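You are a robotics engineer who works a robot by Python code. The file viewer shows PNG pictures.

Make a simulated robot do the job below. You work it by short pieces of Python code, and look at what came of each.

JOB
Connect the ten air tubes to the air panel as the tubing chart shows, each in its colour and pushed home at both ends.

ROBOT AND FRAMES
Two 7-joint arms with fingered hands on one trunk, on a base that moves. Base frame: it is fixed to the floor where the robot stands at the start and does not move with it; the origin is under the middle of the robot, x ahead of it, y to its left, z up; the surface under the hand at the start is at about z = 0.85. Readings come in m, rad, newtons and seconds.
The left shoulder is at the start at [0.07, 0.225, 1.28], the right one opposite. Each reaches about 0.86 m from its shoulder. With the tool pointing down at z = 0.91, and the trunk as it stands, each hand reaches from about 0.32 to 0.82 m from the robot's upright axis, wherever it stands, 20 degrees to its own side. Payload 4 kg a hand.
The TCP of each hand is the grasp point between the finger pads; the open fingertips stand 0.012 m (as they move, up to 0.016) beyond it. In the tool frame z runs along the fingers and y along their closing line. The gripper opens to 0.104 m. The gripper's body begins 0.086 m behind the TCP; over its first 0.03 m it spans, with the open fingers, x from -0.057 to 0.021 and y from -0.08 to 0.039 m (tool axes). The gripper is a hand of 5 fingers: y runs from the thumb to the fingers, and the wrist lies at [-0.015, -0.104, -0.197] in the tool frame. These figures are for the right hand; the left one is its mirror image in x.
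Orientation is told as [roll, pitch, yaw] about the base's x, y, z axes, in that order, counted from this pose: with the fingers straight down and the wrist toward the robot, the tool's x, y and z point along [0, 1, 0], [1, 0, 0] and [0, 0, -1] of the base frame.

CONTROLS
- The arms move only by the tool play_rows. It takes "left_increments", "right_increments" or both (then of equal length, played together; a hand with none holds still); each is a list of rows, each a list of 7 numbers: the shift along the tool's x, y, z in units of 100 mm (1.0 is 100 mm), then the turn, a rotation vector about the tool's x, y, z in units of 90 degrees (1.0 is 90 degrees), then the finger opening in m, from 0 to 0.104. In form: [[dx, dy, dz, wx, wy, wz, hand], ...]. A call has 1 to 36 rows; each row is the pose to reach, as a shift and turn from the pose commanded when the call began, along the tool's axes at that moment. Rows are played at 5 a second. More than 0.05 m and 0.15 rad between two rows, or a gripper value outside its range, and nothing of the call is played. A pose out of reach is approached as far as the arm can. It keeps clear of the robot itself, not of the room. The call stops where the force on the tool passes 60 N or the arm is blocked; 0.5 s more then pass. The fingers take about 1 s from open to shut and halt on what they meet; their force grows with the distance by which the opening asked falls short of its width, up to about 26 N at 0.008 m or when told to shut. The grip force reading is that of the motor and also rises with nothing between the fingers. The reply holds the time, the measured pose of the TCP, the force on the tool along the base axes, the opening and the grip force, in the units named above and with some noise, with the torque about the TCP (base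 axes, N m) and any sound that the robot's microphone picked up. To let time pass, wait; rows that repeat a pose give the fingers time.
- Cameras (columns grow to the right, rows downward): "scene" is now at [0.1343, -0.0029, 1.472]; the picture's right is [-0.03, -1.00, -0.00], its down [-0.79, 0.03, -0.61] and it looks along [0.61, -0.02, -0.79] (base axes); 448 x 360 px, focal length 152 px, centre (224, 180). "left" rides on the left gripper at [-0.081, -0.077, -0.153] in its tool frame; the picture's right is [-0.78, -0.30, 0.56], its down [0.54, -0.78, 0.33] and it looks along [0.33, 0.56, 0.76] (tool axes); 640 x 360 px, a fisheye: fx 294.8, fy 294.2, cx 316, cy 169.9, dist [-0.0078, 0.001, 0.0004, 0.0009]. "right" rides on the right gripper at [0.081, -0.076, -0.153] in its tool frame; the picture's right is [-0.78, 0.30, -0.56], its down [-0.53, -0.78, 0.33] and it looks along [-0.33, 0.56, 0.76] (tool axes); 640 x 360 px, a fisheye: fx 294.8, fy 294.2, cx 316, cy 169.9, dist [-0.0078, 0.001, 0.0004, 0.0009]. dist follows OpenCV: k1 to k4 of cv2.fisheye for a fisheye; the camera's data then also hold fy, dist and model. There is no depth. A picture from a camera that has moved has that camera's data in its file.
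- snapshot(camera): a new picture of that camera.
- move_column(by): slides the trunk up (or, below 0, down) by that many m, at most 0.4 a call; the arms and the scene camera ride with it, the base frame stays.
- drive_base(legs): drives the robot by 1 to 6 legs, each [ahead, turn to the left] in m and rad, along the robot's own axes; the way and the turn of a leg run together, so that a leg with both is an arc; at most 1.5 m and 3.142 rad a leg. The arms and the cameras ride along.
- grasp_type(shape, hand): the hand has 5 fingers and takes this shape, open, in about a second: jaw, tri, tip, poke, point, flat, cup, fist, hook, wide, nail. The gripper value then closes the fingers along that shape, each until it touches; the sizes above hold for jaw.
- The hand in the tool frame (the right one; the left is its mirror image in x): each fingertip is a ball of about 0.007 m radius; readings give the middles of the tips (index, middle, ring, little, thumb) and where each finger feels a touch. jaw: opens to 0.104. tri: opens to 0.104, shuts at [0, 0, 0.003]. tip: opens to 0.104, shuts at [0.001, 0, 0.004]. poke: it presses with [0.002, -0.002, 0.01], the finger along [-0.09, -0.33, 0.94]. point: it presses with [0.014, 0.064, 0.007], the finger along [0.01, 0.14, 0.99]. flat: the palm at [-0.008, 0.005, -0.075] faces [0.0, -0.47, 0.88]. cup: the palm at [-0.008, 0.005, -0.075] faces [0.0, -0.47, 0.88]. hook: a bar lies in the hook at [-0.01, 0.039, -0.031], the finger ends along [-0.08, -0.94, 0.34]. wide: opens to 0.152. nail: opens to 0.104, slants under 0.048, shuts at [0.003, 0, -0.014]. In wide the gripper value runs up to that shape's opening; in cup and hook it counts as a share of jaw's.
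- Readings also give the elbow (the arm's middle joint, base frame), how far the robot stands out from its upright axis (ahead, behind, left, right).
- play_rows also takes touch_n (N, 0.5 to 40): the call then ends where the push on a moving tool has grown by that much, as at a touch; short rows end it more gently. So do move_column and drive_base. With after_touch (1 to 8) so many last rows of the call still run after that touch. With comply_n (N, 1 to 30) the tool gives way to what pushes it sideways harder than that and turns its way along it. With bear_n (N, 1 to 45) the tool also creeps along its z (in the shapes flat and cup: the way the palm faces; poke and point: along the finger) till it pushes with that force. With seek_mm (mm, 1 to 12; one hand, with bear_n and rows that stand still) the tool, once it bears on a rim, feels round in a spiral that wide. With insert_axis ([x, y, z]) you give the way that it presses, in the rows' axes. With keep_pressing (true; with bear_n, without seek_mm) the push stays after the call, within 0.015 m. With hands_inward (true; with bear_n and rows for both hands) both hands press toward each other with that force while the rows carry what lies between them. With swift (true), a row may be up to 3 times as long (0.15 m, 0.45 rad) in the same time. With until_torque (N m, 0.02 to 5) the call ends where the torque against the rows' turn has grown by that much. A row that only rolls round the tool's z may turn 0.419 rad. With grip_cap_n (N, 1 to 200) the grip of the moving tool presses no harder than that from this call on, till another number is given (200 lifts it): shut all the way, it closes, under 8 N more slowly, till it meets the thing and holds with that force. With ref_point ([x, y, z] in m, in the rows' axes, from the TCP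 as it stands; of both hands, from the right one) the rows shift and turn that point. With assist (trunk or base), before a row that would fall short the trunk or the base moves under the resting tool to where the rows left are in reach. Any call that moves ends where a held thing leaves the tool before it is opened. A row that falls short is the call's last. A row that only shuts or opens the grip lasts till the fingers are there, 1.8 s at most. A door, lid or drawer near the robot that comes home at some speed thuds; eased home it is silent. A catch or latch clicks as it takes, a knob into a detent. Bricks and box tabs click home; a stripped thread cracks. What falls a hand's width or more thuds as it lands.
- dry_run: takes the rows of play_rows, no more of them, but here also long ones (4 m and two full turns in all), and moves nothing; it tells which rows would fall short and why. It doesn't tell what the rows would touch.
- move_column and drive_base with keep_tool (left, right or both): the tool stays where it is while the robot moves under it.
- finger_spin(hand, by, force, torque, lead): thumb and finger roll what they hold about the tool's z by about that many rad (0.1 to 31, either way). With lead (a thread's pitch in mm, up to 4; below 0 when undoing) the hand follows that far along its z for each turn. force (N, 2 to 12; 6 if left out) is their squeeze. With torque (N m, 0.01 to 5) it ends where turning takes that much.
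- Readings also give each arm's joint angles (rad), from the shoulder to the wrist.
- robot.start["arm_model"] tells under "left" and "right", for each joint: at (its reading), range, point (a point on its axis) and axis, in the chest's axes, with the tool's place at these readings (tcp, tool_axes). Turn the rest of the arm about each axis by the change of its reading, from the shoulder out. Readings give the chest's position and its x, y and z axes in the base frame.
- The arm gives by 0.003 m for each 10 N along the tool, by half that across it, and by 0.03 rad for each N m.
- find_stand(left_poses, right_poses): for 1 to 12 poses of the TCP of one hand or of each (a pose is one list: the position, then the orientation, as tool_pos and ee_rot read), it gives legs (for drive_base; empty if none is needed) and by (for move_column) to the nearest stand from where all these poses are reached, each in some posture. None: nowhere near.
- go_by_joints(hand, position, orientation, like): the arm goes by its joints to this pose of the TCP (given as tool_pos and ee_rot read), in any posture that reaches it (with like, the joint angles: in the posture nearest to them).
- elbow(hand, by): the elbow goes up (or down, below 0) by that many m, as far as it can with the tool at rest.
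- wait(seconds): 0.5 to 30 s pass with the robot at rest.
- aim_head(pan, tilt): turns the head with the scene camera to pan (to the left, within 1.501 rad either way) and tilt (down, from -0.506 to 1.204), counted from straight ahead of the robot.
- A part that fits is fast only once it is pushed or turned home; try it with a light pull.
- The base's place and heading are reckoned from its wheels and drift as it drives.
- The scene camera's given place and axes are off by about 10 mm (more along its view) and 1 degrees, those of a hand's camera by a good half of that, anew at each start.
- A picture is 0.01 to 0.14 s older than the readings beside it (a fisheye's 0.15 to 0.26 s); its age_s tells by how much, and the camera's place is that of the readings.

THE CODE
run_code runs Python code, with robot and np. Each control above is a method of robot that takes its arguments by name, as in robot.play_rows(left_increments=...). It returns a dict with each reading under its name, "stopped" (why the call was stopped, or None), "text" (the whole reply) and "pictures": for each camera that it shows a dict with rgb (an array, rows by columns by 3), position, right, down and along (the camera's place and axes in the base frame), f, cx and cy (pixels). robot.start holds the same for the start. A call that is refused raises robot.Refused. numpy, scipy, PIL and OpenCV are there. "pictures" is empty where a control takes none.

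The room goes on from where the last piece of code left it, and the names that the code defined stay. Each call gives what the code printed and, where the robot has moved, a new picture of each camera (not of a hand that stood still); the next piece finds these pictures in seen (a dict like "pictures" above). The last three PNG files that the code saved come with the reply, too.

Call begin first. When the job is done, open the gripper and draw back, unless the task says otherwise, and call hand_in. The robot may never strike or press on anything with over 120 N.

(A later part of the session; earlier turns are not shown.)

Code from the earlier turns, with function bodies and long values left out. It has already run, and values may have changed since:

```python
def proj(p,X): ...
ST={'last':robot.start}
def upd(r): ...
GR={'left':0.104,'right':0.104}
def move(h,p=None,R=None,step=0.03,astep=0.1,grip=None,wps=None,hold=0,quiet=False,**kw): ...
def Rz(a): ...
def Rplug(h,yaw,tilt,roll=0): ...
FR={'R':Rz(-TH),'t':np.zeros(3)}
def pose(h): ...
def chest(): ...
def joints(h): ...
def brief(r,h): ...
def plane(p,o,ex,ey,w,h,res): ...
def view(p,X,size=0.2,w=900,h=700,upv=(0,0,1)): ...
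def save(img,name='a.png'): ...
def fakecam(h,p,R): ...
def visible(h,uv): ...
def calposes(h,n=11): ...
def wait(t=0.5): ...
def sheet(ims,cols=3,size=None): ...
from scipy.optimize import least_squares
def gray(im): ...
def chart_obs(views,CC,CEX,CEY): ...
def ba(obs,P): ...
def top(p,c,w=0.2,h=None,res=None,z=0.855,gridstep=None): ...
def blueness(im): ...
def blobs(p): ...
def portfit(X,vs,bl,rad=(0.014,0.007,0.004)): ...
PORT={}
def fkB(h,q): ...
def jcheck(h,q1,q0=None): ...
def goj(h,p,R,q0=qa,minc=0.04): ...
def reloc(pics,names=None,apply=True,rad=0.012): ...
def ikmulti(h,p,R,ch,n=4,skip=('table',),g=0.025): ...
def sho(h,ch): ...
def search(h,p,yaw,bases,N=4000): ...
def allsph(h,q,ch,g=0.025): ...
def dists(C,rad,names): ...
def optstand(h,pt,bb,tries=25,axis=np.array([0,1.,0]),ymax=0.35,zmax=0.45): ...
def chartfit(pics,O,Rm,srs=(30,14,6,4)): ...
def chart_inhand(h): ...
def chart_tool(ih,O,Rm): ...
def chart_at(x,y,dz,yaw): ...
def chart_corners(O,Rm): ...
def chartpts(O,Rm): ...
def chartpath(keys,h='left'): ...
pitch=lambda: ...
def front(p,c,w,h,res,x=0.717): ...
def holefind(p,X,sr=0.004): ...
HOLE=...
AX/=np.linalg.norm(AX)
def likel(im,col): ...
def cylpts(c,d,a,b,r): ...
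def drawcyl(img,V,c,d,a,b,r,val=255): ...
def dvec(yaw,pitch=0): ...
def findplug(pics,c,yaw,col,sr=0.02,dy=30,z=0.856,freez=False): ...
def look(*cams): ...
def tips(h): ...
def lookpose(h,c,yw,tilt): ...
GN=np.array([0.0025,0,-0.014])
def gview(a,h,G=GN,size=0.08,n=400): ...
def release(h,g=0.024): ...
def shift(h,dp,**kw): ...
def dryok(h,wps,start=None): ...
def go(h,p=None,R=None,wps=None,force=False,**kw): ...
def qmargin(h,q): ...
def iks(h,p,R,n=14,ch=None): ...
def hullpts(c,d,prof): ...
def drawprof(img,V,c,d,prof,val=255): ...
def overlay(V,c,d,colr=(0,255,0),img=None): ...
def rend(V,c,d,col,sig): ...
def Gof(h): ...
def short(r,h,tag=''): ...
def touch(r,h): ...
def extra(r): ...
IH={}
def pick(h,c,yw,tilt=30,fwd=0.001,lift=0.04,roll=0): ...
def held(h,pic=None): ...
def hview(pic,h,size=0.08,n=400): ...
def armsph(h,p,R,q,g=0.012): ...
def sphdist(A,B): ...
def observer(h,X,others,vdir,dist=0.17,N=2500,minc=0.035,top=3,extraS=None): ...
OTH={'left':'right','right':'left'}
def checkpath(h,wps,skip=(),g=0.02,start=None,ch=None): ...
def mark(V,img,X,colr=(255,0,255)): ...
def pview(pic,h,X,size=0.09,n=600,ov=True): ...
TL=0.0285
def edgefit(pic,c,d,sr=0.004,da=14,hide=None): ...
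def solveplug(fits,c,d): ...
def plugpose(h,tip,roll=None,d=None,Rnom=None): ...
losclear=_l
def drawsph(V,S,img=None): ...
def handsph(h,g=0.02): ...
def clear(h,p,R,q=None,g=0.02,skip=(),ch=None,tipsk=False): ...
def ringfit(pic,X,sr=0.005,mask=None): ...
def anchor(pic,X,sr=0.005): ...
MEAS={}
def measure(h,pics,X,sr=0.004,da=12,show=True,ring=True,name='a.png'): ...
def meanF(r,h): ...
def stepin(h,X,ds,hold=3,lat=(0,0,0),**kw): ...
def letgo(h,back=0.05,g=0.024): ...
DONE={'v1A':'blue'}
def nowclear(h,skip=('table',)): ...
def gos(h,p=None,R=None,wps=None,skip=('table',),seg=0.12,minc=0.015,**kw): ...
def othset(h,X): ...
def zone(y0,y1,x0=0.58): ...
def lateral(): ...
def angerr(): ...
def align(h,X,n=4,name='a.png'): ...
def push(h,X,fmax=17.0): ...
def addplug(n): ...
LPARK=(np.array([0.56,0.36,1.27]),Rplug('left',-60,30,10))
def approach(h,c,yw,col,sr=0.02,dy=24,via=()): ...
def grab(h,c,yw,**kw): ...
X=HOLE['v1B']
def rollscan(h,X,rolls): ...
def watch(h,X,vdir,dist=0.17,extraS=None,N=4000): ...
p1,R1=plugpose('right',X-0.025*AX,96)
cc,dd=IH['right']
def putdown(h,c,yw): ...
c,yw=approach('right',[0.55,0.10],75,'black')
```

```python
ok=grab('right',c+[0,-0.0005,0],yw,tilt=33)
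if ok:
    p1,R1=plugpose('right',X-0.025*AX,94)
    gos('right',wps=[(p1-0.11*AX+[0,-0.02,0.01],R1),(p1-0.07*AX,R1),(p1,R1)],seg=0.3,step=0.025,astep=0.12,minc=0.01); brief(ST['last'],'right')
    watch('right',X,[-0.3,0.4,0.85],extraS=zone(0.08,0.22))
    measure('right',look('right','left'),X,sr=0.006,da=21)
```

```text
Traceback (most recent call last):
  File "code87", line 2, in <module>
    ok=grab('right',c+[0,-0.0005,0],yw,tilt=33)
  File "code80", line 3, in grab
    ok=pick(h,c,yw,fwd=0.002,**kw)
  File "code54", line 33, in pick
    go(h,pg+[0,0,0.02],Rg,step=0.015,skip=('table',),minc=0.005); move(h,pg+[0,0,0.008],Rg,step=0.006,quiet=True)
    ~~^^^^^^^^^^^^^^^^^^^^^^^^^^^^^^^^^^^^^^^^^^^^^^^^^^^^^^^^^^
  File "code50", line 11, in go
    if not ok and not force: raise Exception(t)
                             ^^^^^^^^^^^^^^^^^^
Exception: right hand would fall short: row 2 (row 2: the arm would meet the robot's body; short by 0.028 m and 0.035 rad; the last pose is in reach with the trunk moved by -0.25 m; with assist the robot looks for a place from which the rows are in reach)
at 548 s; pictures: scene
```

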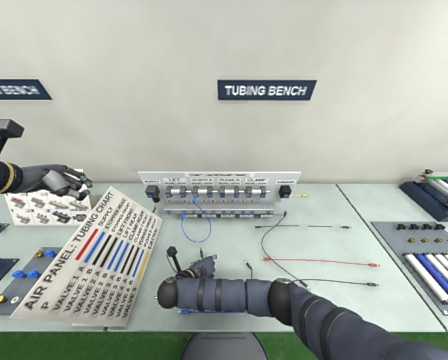

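```python
def base():
    c,C=chest(); return np.array([c[0],c[1],np.degrees(np.arctan2(C[1,0],C[0,0])),c[2]])
def drive(legs,keep=None,**kw):
    if keep: kw['keep_tool']=keep
    r=upd(robot.drive_base(legs=[[float(a),float(b)] for a,b in legs],**kw)); print('base',base(),r['stopped'],extra(r)); return r
def relook():
    pics=look('left','right'); return reloc(pics,[n for n in PORT if n not in DONE])
shift('right',[0,0,0.03],quiet=True)
drive([[0,0.3]],'both'); brief(ST['last'],'right'); brief(ST['last'],'left'); relook(); print(nowclear('left'))
c,yw=approach('right',c,yw,'black',sr=0.01,dy=12)
```

```text
base [ 0.1231 -0.0009  0.2981  1.3752] None cut short: leg 1
right t 550.2 pos [0.5155 0.0867 0.9205] rpy [ 30.   -0.3 -70.9] F [-0.   0.3  0.3] gap 0.0246 gf 0.1 q [ 0.48 -0.14 -1.49  1.43 -0.26 -2.01  2.74] stop None cut short: leg 1
left t 550.2 pos [0.5613 0.36   1.2693] rpy [-30.1  10.4  30.1] F [-0.2  0.1 -0.7] gap 0.0239 gf 0.0 q [ 1.05  1.73 -0.84  2.2   1.53 -1.07  1.3 ] stop None cut short: leg 1
reloc [-0.      0.     -0.0004 -0.0057] n 12 err 0.59
(0.162, 'chart15', 10)
Traceback (most recent call last):
  File "code88", line 11, in <module>
    c,yw=approach('right',c,yw,'black',sr=0.01,dy=12)
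         ~~~~~~~~^^^^^^^^^^^^^^^^^^^^^^^^^^^^^^^^^^^^
  File "code79", line 8, in approach
    gos(h,wps=list(via)+[(p+[0,0,0.03],R),(p,R)],seg=0.25,minc=0.008)
    ~~~^^^^^^^^^^^^^^^^^^^^^^^^^^^^^^^^^^^^^^^^^^^^^^^^^^^^^^^^^^^^^^
  File "code71", line 5, in gos
    if not ok: raise Exception(t)
               ^^^^^^^^^^^^^^^^^^
Exception: right hand would fall short: row 1, 2 (row 1: the arm would meet the robot's body; short by 0.004 m and 0.035 rad; the last pose is in reach with the trunk moved by -0.2 m; with assist the robot looks for a place from which the rows are in reach)
at 551 s; pictures: scene, right
```

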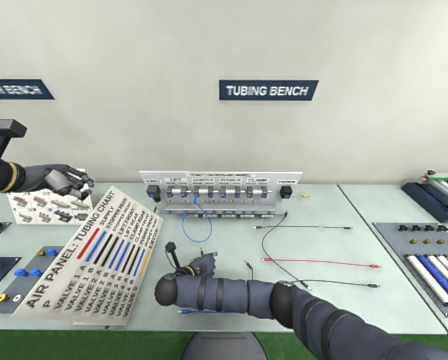

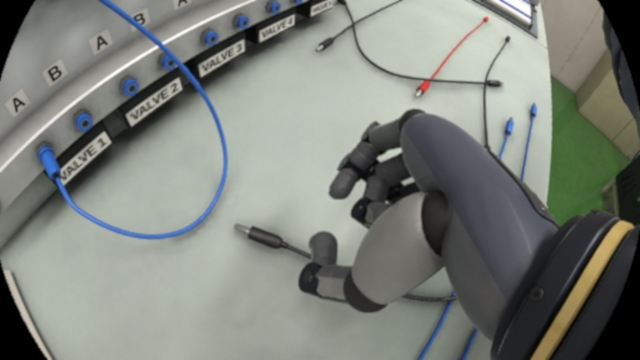

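```python
def reloc(pics,names=None,apply=True,sr=0.008,maxD=0.42):
    names=[n for n in HOLE if n not in DONE] if names is None else names; M=[]; c=np.array([0.72,0,0])
    for k,p in enumerate(pics):
        for n in names:
            X_=HOLE[n]; v=X_-p['position']; D=np.linalg.norm(v); uv=proj(p,X_)
            if D>maxD or not visible(p['cam'],uv): continue
            Y,mx=ringfit(p,X_,sr)
            if mx>0.86: M.append((k,X_,proj(p,Y)))
    if len(M)<3: print('reloc: too few',len(M)); return None
    def f(x):
        return np.r_[np.concatenate([proj(pics[k],(X_-c)@Rz(x[2]).T+c+[x[0],x[1],0]+x[3+3*k:6+3*k])-uv for k,X_,uv in M])/0.4,x[3:]/0.0006,x[2]/0.01]
    s=least_squares(f,np.zeros(3+3*len(pics)),loss='soft_l1',x_scale=0.001); x=s.x
    print('reloc',x[:3],'n',len(M),'err px',(np.abs(s.fun[:2*len(M)]).mean()*0.4).round(2))
    if apply:
        Rr=Rz(-x[2]); FR['t']=Rr@(FR['t']-c-[x[0],x[1],0])+c; FR['R']=Rr@FR['R']
    return x
def relook(**kw): return reloc(look('left','right'),**kw)
gos('right',[0.53,0.04,0.96],Rplug('right',60,30,10),seg=0.3)
drive([[0,0.3]],'both'); brief(ST['last'],'right'); brief(ST['last'],'left'); relook(); print(nowclear('left'))
print(dryok('right',[lookpose('right',c,yw,30),(c-Rplug('right',yw,33)@GN,Rplug('right',yw,33))]))
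```

```text
base [ 0.1216 -0.0032 17.9088  1.3769] None 
right t 556.7 pos [0.53   0.0399 0.9609] rpy [ 30.4  10.3 -29.8] F [-0.5 -0.5  0.2] gap 0.0246 gf 0.0 q [ 0.49  0.65 -1.35  2.18 -0.04 -1.59  2.43] stop None 
left t 556.7 pos [0.5581 0.3594 1.2689] rpy [-30.2  10.5  30.7] F [0.4 0.7 0. ] gap 0.0239 gf 0.0 q [ 1.17  1.07 -0.84  2.01  1.32 -1.37  1.28] stop None 
reloc [ 0.0012 -0.0012  0.0018] n 8 err px 0.41
(0.162, 'chart15', 10)
(True, 'every row is in reach')
at 557 s; pictures: scene, right
```

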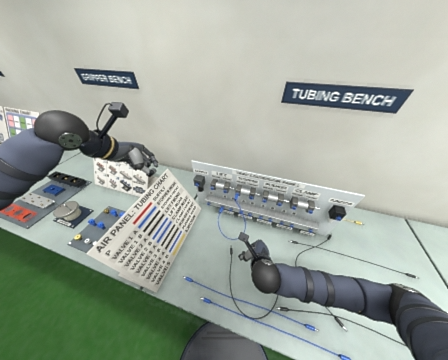

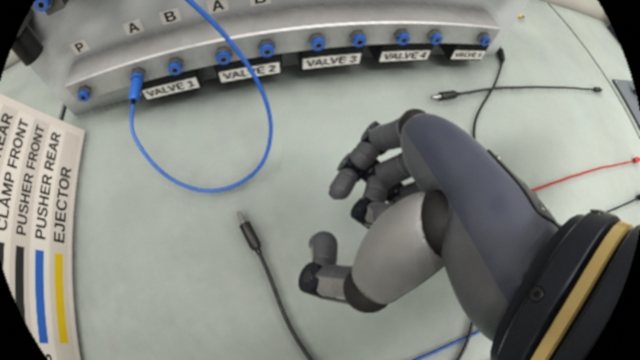

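```python
r=upd(robot.aim_head(pan=-0.3,tilt=0.8))
c,yw=approach('right',c,yw,'black',sr=0.01,dy=12)
ok=grab('right',c,yw,tilt=33)
if ok:
    p1,R1=plugpose('right',X-0.025*AX,94)
    gos('right',wps=[(p1-0.11*AX+[0,-0.02,0.01],R1),(p1-0.07*AX,R1),(p1,R1)],seg=0.3,step=0.025,astep=0.12,minc=0.01); brief(ST['last'],'right')
    watch('right',X,[-0.3,0.4,0.85],extraS=zone(0.08,0.22))
    measure('right',look('right','left'),X,sr=0.006,da=21)
```

```text
plug black [0.55   0.1023 0.856 ] 17.6 ncc 0.875
right t 562.1 pos [0.5144 0.0889 0.8909] rpy [ 30.4   0.2 -72.1] F [ 0.3 -0.6  0. ] gap 0.0246 gf 0.0 q [ 0.16 -0.03 -1.04  1.53 -0.65 -1.94  2.61] stop None 
down G [0.5514 0.1022 0.8594] F [-0.3 -0.2 -0.1] gap 0.0245 gf 0.0 touch  [-, [-0.0014, -0.0218, -0.0067]] STOP stopped in row 6 (right hand): the force on the tool changed by as muc
shut G [0.5527 0.1019 0.8575] F [-0.5  0.1  2.7] gap 0.0055 gf 4.1 touch  [[0.0024, 0.0054, -0.0118], [0.0014, -0.0082, -0.0126]] 
lift G [0.5528 0.1009 0.8975] F [ 0.8 -0.8  0.5] gap 0.0056 gf 4.6 touch  [[0.004, 0.004, -0.0137], [0.0029, -0.0069, -0.0141]] 
tips (array([ 0.0043,  0.0095, -0.013 ]), array([ 0.0031, -0.0129, -0.0144])) inhand (array([-0.0004, -0.0018, -0.0141]), array([0.8386, 0.0048, 0.5447]))
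 G [0.5531 0.1013 0.8974] F [-0.2  0.2  0.2] gap 0.0048 gf 10.9 touch  [[0.0039, 0.0044, -0.0124], [0.0032, -0.0065, -0.0133]] 
right t 579.3 pos [0.6727 0.165  0.9292] rpy [-151.3   86.1   84.9] F [-0.3 -0.9 -0.3] gap 0.0042 gf 11.8 q [ 0.16  0.17 -0.53  1.48  0.53 -0.57  2.82] stop None 
obs 1.62 [0.6311 0.2755 0.9424] [-0.13  0.27  0.96] 0.187 [ 0.97  0.37 -1.3   1.33  0.7  -1.48  1.53] 0.035
obs 1.68 [0.6155 0.2639 0.9485] [-0.1   0.27  0.96] 0.191 [ 1.04  0.35 -1.32  1.19  1.   -1.46  1.19] 0.035
obs 1.78 [0.592  0.2942 0.9781] [-0.3   0.17  0.94] 0.208 [ 1.07  0.44 -1.4   1.49  0.75 -1.64  1.41] 0.049
obs 1.88 [0.6069 0.2712 0.9861] [-0.17  0.29  0.94] 0.243 [ 1.07  0.46 -1.28  1.32  1.12 -1.44  1.05] 0.042
obs 1.89 [0.5353 0.2708 0.9936] [-0.27  0.47  0.84] 0.267 [ 1.    0.65 -1.26  1.6   1.22 -1.56  1.75] 0.04
ring [(0.94, array([-1.1,  0.3, -0.3])), (0.97, array([-0.7, -0.8,  0.1]))]
fits [(0.35, (1.3, 1.1, 1.2)), (0.52, (0.5, -1.6, -7.5))]
tip-hole mm: along -23.0  y -3.0 z 1.8 | plug yaw -6.9 pitch 3.8 | err 0.03 IH (array([ 0.0016, -0.0025, -0.0123]), array([ 0.8914, -0.069 ,  0.4479]))
at 584 s; pictures: scene, right, left, b.png, a.png
```

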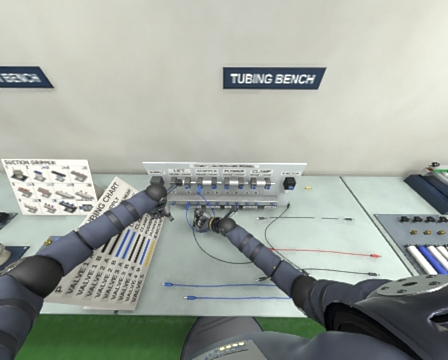

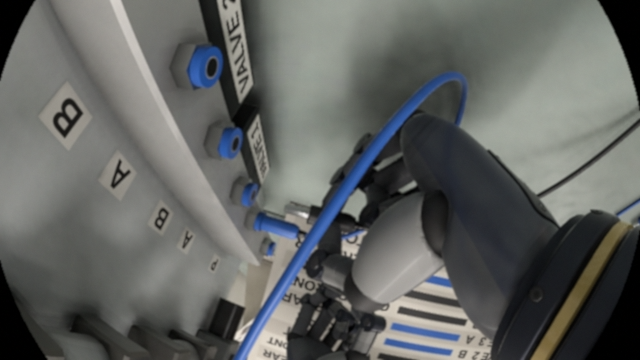

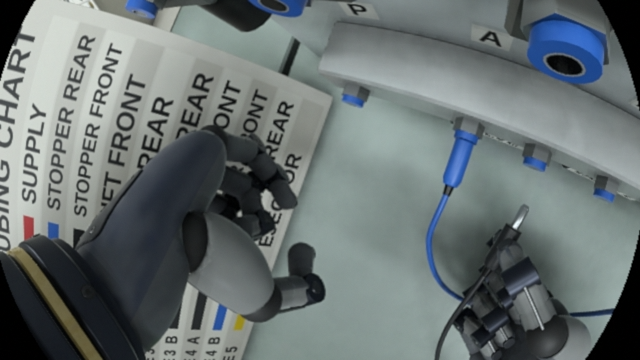

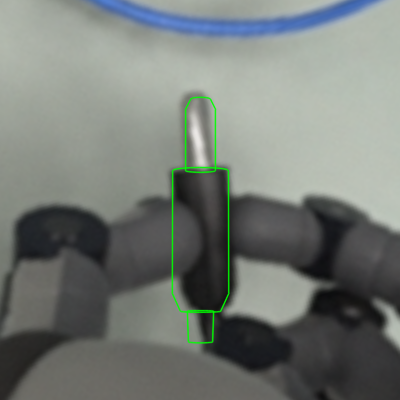

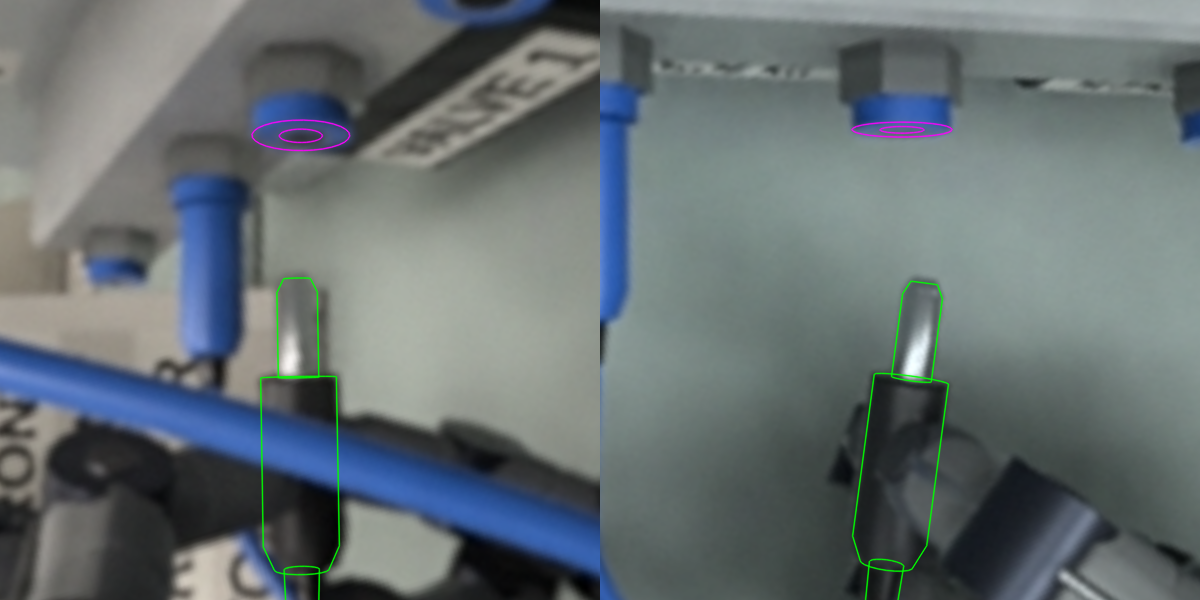

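```python
def insert(h,n,col):
    X=HOLE[n]
    if not align(h,X): print('NOT ALIGNED'); return False
    if not push(h,X): print('NOT HOME'); return False
    DONE[n]=col; addplug(n); print('HOME',n); return True
ok=insert('right','v1B','black')
```

```text
ring [(0.87, array([-0.8, -0.4, -1.3])), (0.98, array([-0.7, -0.8,  0.1]))]
fits [(0.48, (-0.8, -1.3, 0.3)), (0.52, (-0.5, -0.6, -0.3))]
tip-hole mm: along -6.3  y -0.9 z -1.0 | plug yaw -0.4 pitch 0.6 | err 0.17 IH (array([ 0.0015, -0.0014, -0.0133]), array([ 0.893 , -0.0752,  0.4437]))
ring [(0.86, array([-1.5, -0.1, -0.6])), (0.97, array([-0.6, -0.6,  0.1]))]
fits [(0.44, (1.7, 0.8, 1.2)), (0.52, (2.0, 0.2, 0.3))]
tip-hole mm: along -3.9  y 0.1 z 1.0 | plug yaw 0.5 pitch 1.0 | err 0.07 IH (array([ 0.0029, -0.002 , -0.0123]), array([ 0.8875, -0.092 ,  0.4516]))
ring [(0.85, array([-1.4, -0.3, -1.2])), (0.97, array([-0.7, -0.8,  0.1]))]
fits [(0.47, (-0.4, 0.3, -1.8)), (0.53, (-0.1, 0.7, 0.0))]
tip-hole mm: along -3.1  y 0.1 z -1.0 | plug yaw -0.3 pitch -1.9 | err 0.10 IH (array([ 0.0024, -0.0023, -0.0116]), array([ 0.8935, -0.0658,  0.4442]))
ring [(0.88, array([-0.5, -0.2, -0.7])), (0.97, array([-0.7, -0.8,  0.1]))]
fits [(0.45, (-0.8, 0.4, -1.5)), (0.52, (-0.7, -0.3, 0.0))]
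tip-hole mm: along -5.2  y -0.1 z -0.6 | plug yaw -0.5 pitch -1.7 | err 0.07 IH (array([ 0.0017, -0.0031, -0.012 ]), array([ 0.897 , -0.0373,  0.4405]))
NOT ALIGNED
at 589 s; pictures: scene, right, a.png
```

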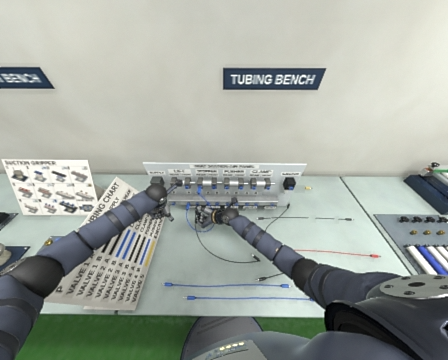

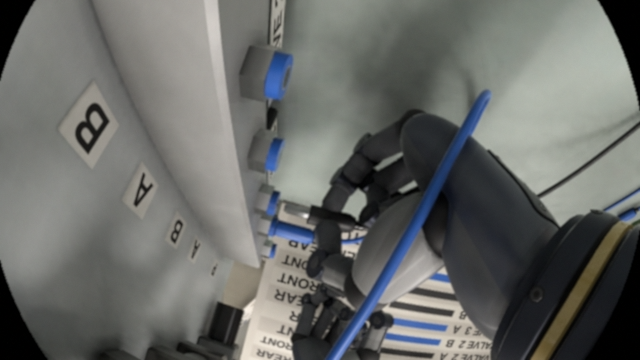

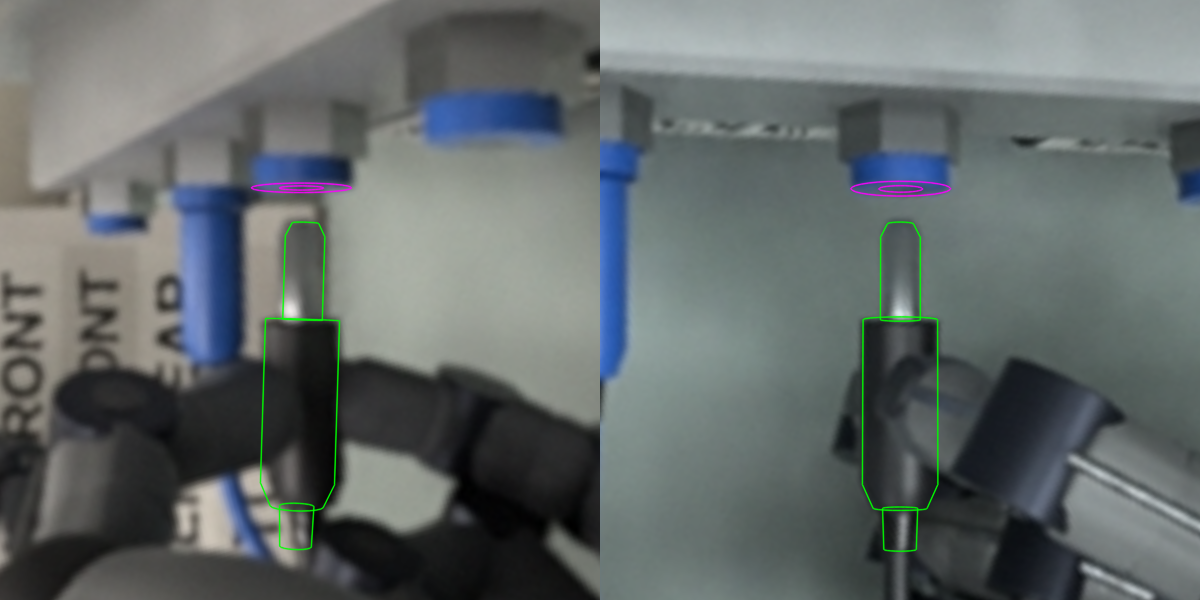

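```python
def aligned(): return lateral()<0.00085 and angerr()<2.5 and MEAS['err']<0.8 and -0.008<MEAS['off']@AX<-0.001
def align(h,X,n=5,name='a.png'):
    for k in range(n):
        if aligned(): return True
        back=0.006 if (angerr()>3 or lateral()>0.002) else 0.004
        if angerr()>2 or MEAS['off']@AX<-0.008: p,R=plugpose(h,X-back*AX)
        else: o=MEAS['off']; p,R=pose(h); p=p-(o-AX*(o@AX))*0.75-AX*(o@AX+back)*0.5
        cl=clear(h,p+0.019*AX,R,g=0.006,tipsk=True)
        if cl[0]<0.004: print('TIGHT',cl); return False
        r=move(h,p,R,step=0.005,astep=0.04,quiet=True)
        if r['stopped'] or extra(r): brief(r,h); return False
        measure(h,look(h,OTH[h]),X,sr=0.0025,da=6,name=name)
    return aligned()
ok=insert('right','v1B','black')
```

```text
-0.2:0.5 1.0:0.7 1.4:1.2 2.9:2.0 4.3:3.3 5.9:2.8 7.2:3.2 7.6:4.0 10.3:5.2 9.5:7.0 10.6:8.4 11.1:9.7 11.4:10.9 12.0:11.9 15.6:11.0[heard: snap] 15.8:10.2 15.8:11.8 15.9:14.1 16.3:16.3 17.7:17.1
push: home F [-17.1  -1.2   2.2] gf 26.3
pull 17.5:8.9 17.4:6.9 14.8:4.2 15.8:2.0 13.9:2.0 14.7:-1.5 14.3:-3.2 14.4:-0.6
HOME v1B
at 617 s; pictures: scene, right, b.png
```

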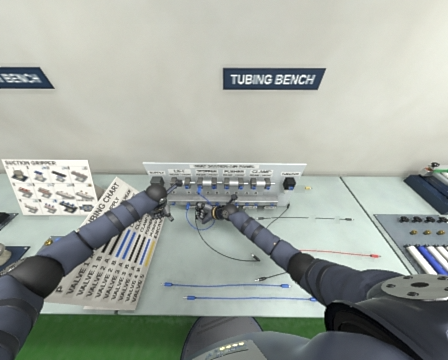

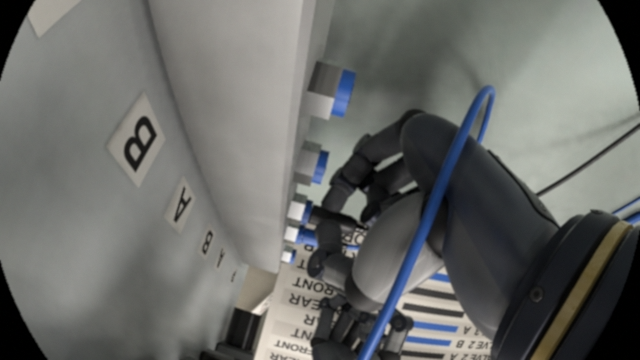

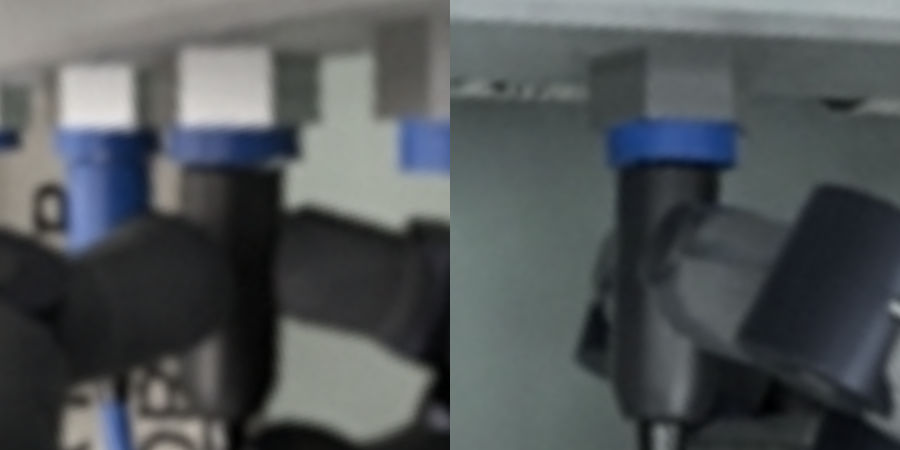

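```python
letgo('right',0.07)
shift('left',[-0.03,0.0,0.12],quiet=True)
gos('right',wps=[([0.57,0.02,0.97],Rplug('right',10,30,85)),([0.58,-0.15,1.03],Rplug('right',80,20,10))],seg=0.3)
a=look('right'); save(top(a,[0.53,-0.05],0.9,0.45,0.0007,z=0.853,gridstep=0.05),'a.png')
```

```text
letgo G [0.6938 0.1298 0.9281] F [-1.1 -0.2  0. ] gap 0.0248 gf 0.0 touch None 
right t 626.5 pos [0.6149 0.0761 0.976 ] rpy [145.4  87.   33.4] F [ 5.7 11.3 -0.5] gap 0.0215 gf 0.1 q [-0.02  0.52 -0.49  1.87  0.83 -0.67  2.63] stop stopped in row 4 (right hand): the force on the tool passed its limit at 64 N (the readings are from after the stop); the commanded pose is now the measured one stops so far: 1, the hardest at 64 N
at 627 s; hardest force stop 64 N; pictures: scene, right, left, a.png
```

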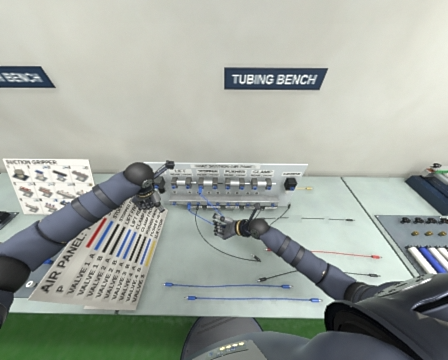

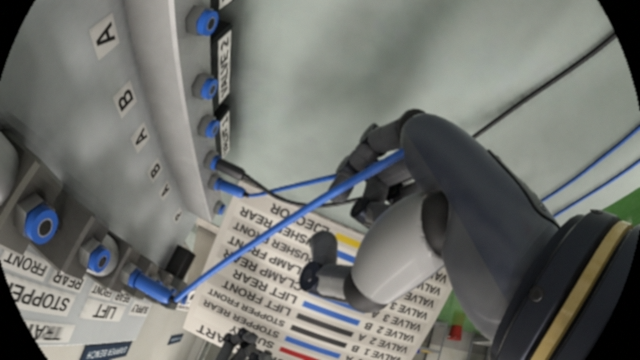

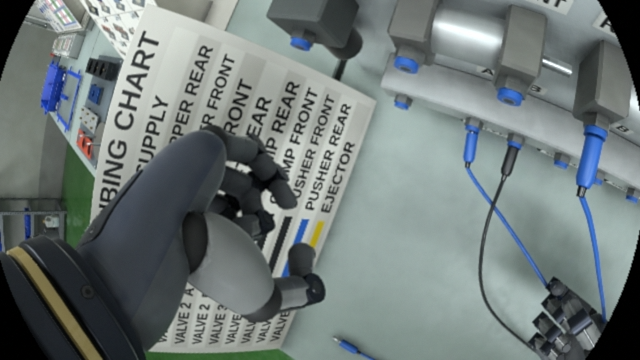

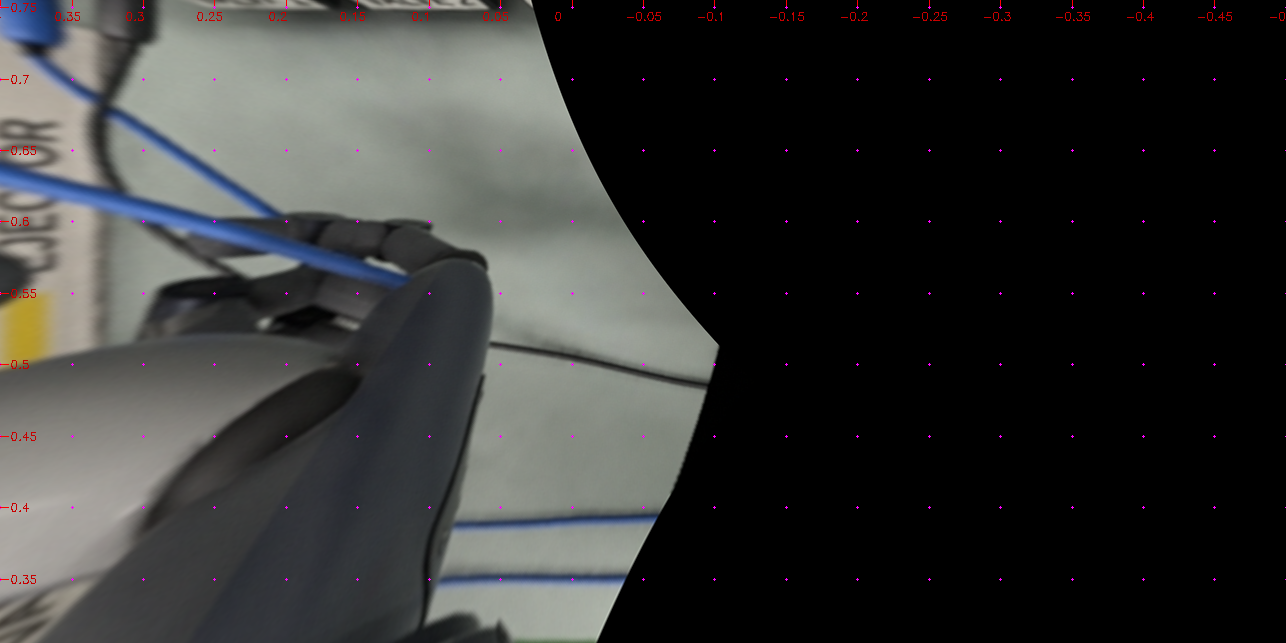

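```python
r=shift('right',[0.008,0.02,0],step=0.005,touch_n=8); r=wait(); print(meanF(r,'right'))
p,R=pose('right'); Xk=p+R@np.array([0,0.03,-0.05]); print(Xk,R)
_l=losclear; losclear=lambda *a,**k:1
ob=observer('left',Xk,[armsph('right',p,R,joints('right'))],[-0.2,0.75,0.6],0.2,N=4000,top=3,extraS=zone(0.08,0.22)); losclear=_l
for o in ob: print(checkpath('left',[o[:2]]),dryok('left',[o[:2]]))
```

```text
right t 628.8 pos [0.6197 0.0909 0.9728] rpy [125.6  88.1  13.7] F [ 0.6  0.9 -1.1] gap 0.0286 gf 0.1 q [ 0.02  0.47 -0.5   1.83  0.78 -0.72  2.65] stop None stops so far: 1, the hardest at 64 N
[ 0.1866  0.0096 -0.28  ]
[0.6023 0.0451 0.9421] [[ 0.9274  0.0357  0.3723]
 [-0.3728  0.009   0.9279]
 [ 0.0297 -0.9993  0.0217]]
obs 1.61 [0.4985 0.0892 0.9205] [-0.35  0.6   0.72] 0.206 [ 0.41  0.52 -1.04  1.79  0.83 -0.99  1.71] 0.037
obs 1.63 [0.479  0.0315 0.9494] [-0.4   0.73  0.56] 0.193 [ 0.21  0.38 -0.86  1.83  0.95 -1.15  2.33] 0.041
obs 1.66 [0.4788 0.1149 0.9639] [-0.25  0.78  0.58] 0.255 [ 0.37  0.55 -0.88  1.9   1.04 -1.31  2.33] 0.036
((0.009, 'chart15', 22), 0.0, array([ 0.46,  0.54, -1.12,  1.79,  0.84, -0.95,  1.76])) (True, 'every row is in reach')
((0.003, 'chart15', 32), 0.0, array([ 0.31,  0.44, -0.98,  1.83,  1.  , -1.05,  2.4 ])) (True, 'every row is in reach')
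((0.008, 'chart15', 22), 0.0, array([ 0.47,  0.62, -1.02,  1.9 ,  1.1 , -1.21,  2.39])) (True, 'every row is in reach')
at 629 s; pictures: scene, right
```

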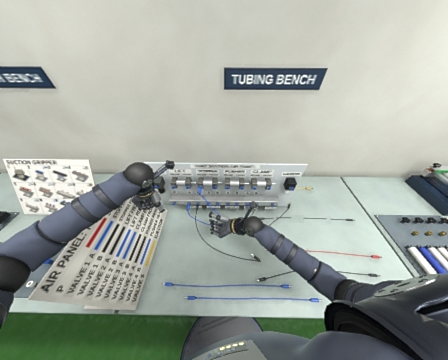

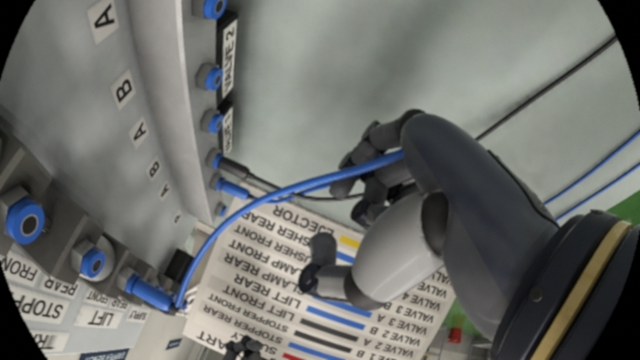

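```python
_extra=extra
def extra(r): return ' | '.join(x for x in _extra(r).split(' | ') if not x.startswith('stops so far'))
shift('left',[-0.03,-0.02,0.03],quiet=True)
pp,RR=np.array([0.55,0.20,1.04]),Rplug('left',-55,35,10); print(proj(fakecam('left',pp,RR),Xk))
gos('left',pp,RR,minc=0.02); b,a=look('left','right')
save(sheet([view(b,Xk,0.2,700,700),view(a,Xk,0.16,700,700)],2))
```

```text
[465.1423 241.7767]
elbow up (0.039, 'chart15', 23) [ 1.1   0.69 -1.37  2.04  0.78 -1.45  1.88]
at 635 s; pictures: scene, left, a.png
```

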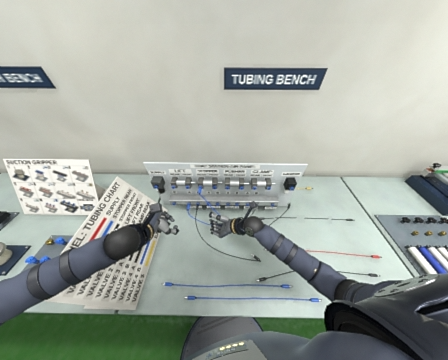

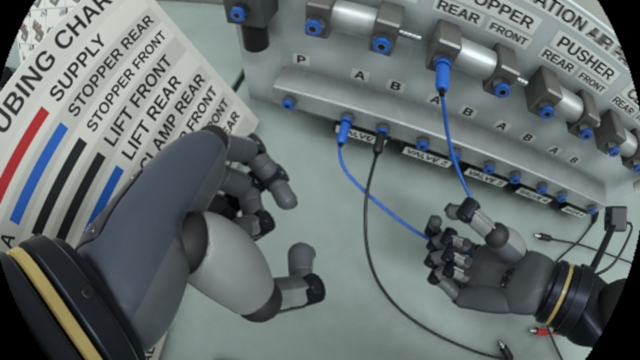

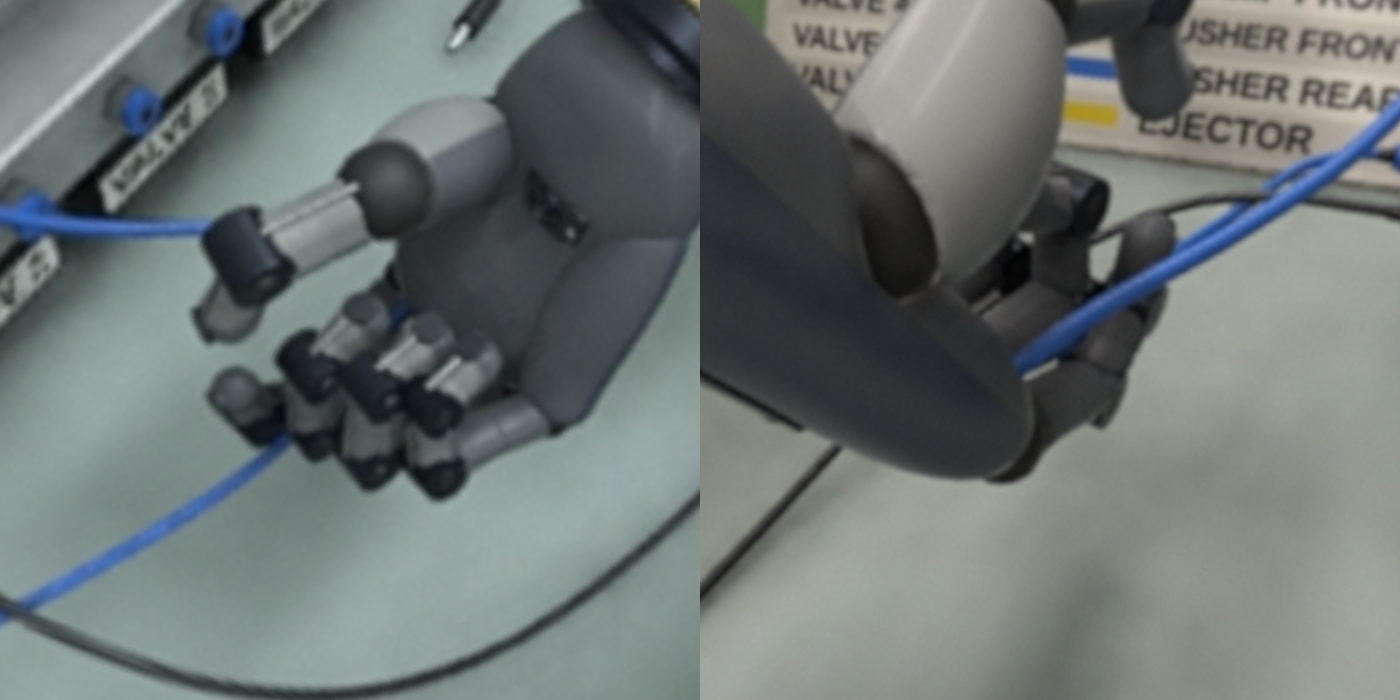

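```python
r=shift('right',[0.005,0.02,0.005],step=0.005,touch_n=5)
r=upd(robot.grasp_type(shape='jaw',hand='right')); GR['right']=0.104; brief(r,'right')
b,a=look('left','right'); p,R=pose('right'); Xk=p+R@np.array([0,0.04,-0.04])
save(sheet([view(b,Xk,0.22,700,700),view(a,Xk,0.18,700,700)],2))
```

```text
right t 636.2 pos [0.6254 0.1126 0.9771] rpy [125.8  88.   13.8] F [-0.5  0.  -0.5] gap 0.0242 gf 0.1 q [ 0.06  0.41 -0.51  1.81  0.74 -0.75  2.68] stop None 
right t 637.1 pos [0.6255 0.1123 0.9772] rpy [126.2  88.   14.2] F [-0.2  0.2 -0.4] gap 0.0965 gf 0.0 q [ 0.06  0.41 -0.51  1.81  0.74 -0.75  2.68] stop None
at 638 s; pictures: scene, right, a.png
```

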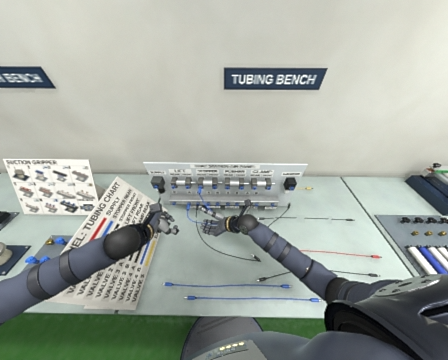

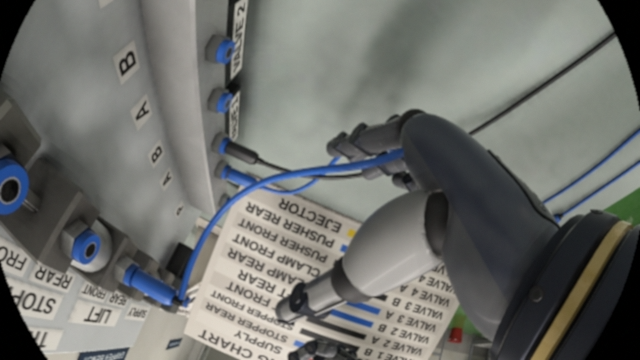

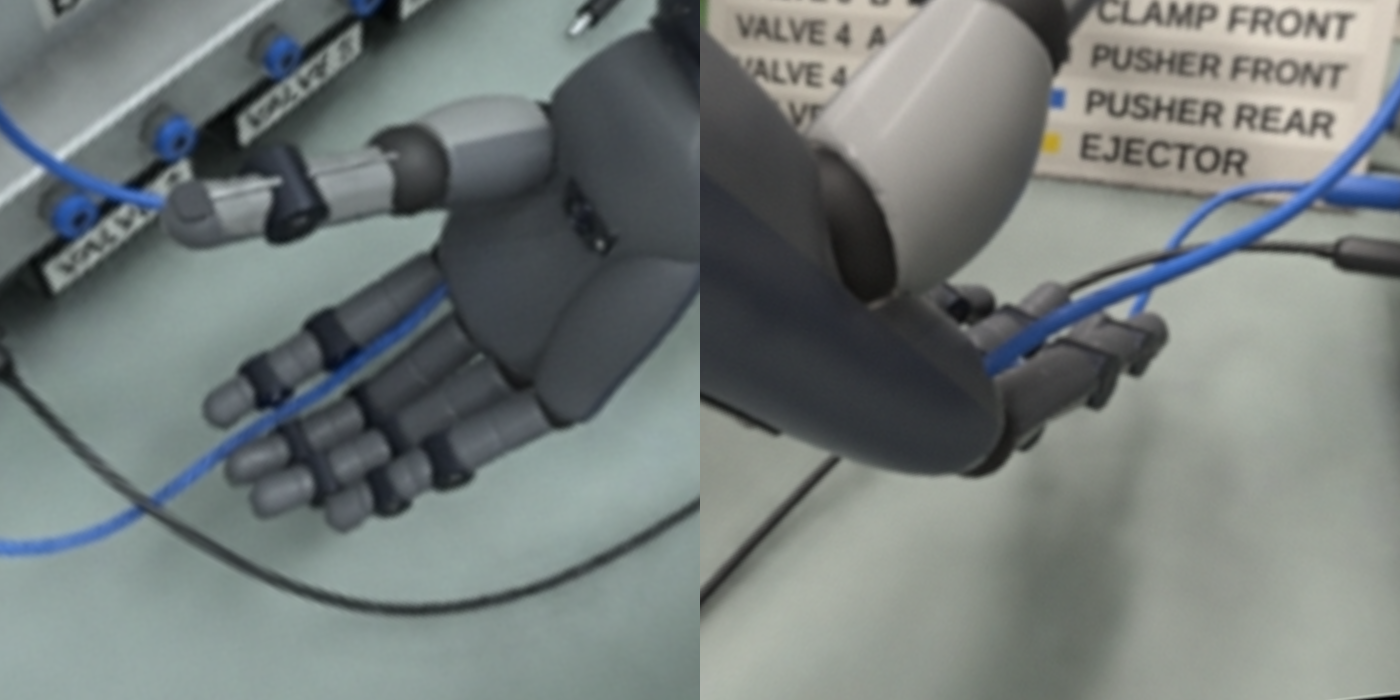

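```python
def hookview():
    b,a=look('left','right'); p,R=pose('right'); Xk=p+R@np.array([0,0.04,-0.04])
    save(sheet([view(b,Xk,0.22,700,700),view(a,Xk,0.18,700,700)],2))
r=shift('right',np.array([-0.45,-0.88,0.0])*0.07,step=0.004,touch_n=3); r=wait(); print(meanF(r,'right'),FR['R']@np.array(r['right_ft_torque']))
hookview()
```

```text
right t 640.3 pos [0.6115 0.084  0.9775] rpy [129.   87.8  17. ] F [ 0.3  1.4 -1. ] gap 0.1005 gf 0.0 q [-0.02  0.48 -0.48  1.88  0.78 -0.73  2.66] stop stopped in row 10 (right hand): the force on the tool changed by as much as was asked; the commanded pose now lies on the row's line, as far along as the tool got 
[ 0.6322  2.0515 -0.63  ] [ 0.039  -0.0087  0.02  ]
at 641 s; pictures: scene, right, a.png
```

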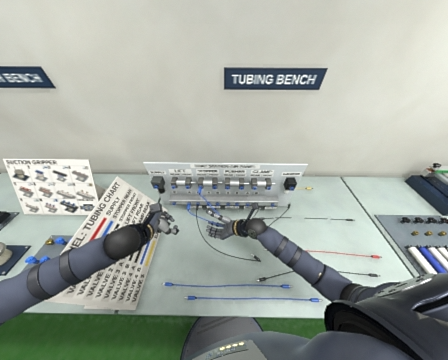

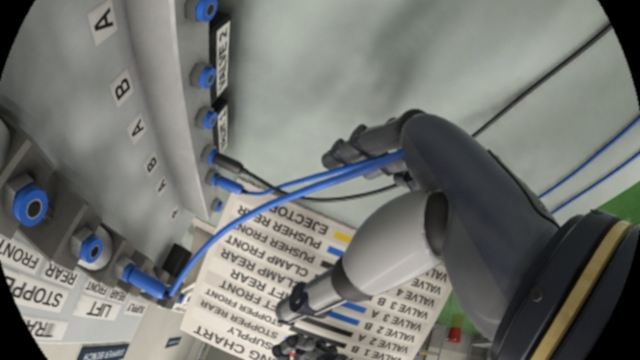

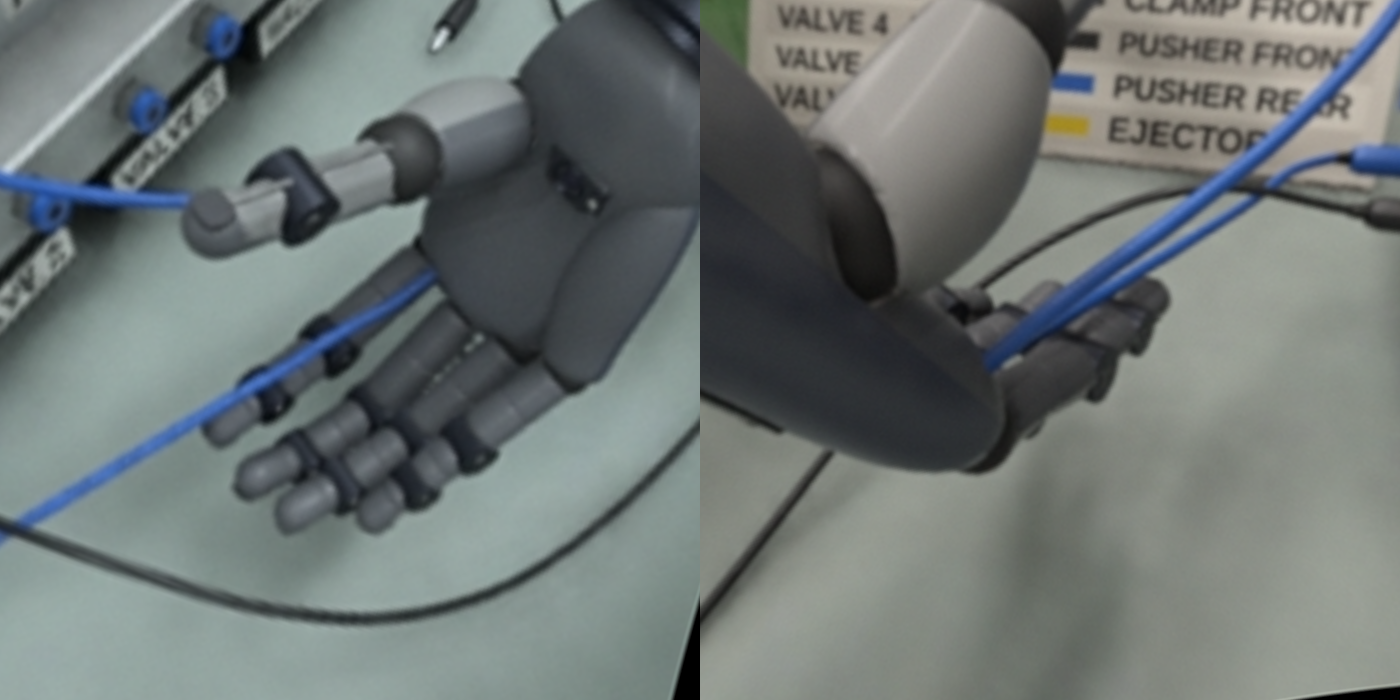

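```python
shift('right',[0.006,0.012,0],step=0.005,quiet=True)
gos('left',wps=[([0.56,0.27,1.14],Rplug('left',-55,35,10)),([0.60,0.33,1.20],Rplug('left',-100,35,0))],seg=0.3)
HK=np.array([0.003,0.03,-0.085])
def hookpose(hk,R): return np.array(hk)-R@HK,R
Rh=Rplug('right',0,-5,90)
w_=[hookpose([0.57,0.08,0.97],Rplug('right',0,12,92)),hookpose([0.545,0.13,0.98],Rh)]
print(checkpath('right',w_,g=0.1),dryok('right',w_+[hookpose([0.46,0.14,0.98],Rh)]))
r=move('right',wps=w_,step=0.005,astep=0.025,touch_n=3)
hookview()
```

```text
((0.051, 'table', 2), 0.0, array([ 0.19,  0.21, -0.58,  1.78,  0.92, -1.12,  2.35])) (True, 'every row is in reach')
right t 653.1 pos [0.5334 0.2147 1.0106] rpy [154.4  89.8  69.2] F [-0.5 -0.6 -0.9] gap 0.1009 gf 0.0 q [ 0.28  0.32 -0.72  1.77  0.98 -0.99  2.44] stop None
at 654 s; pictures: scene, right, left, a.png
```

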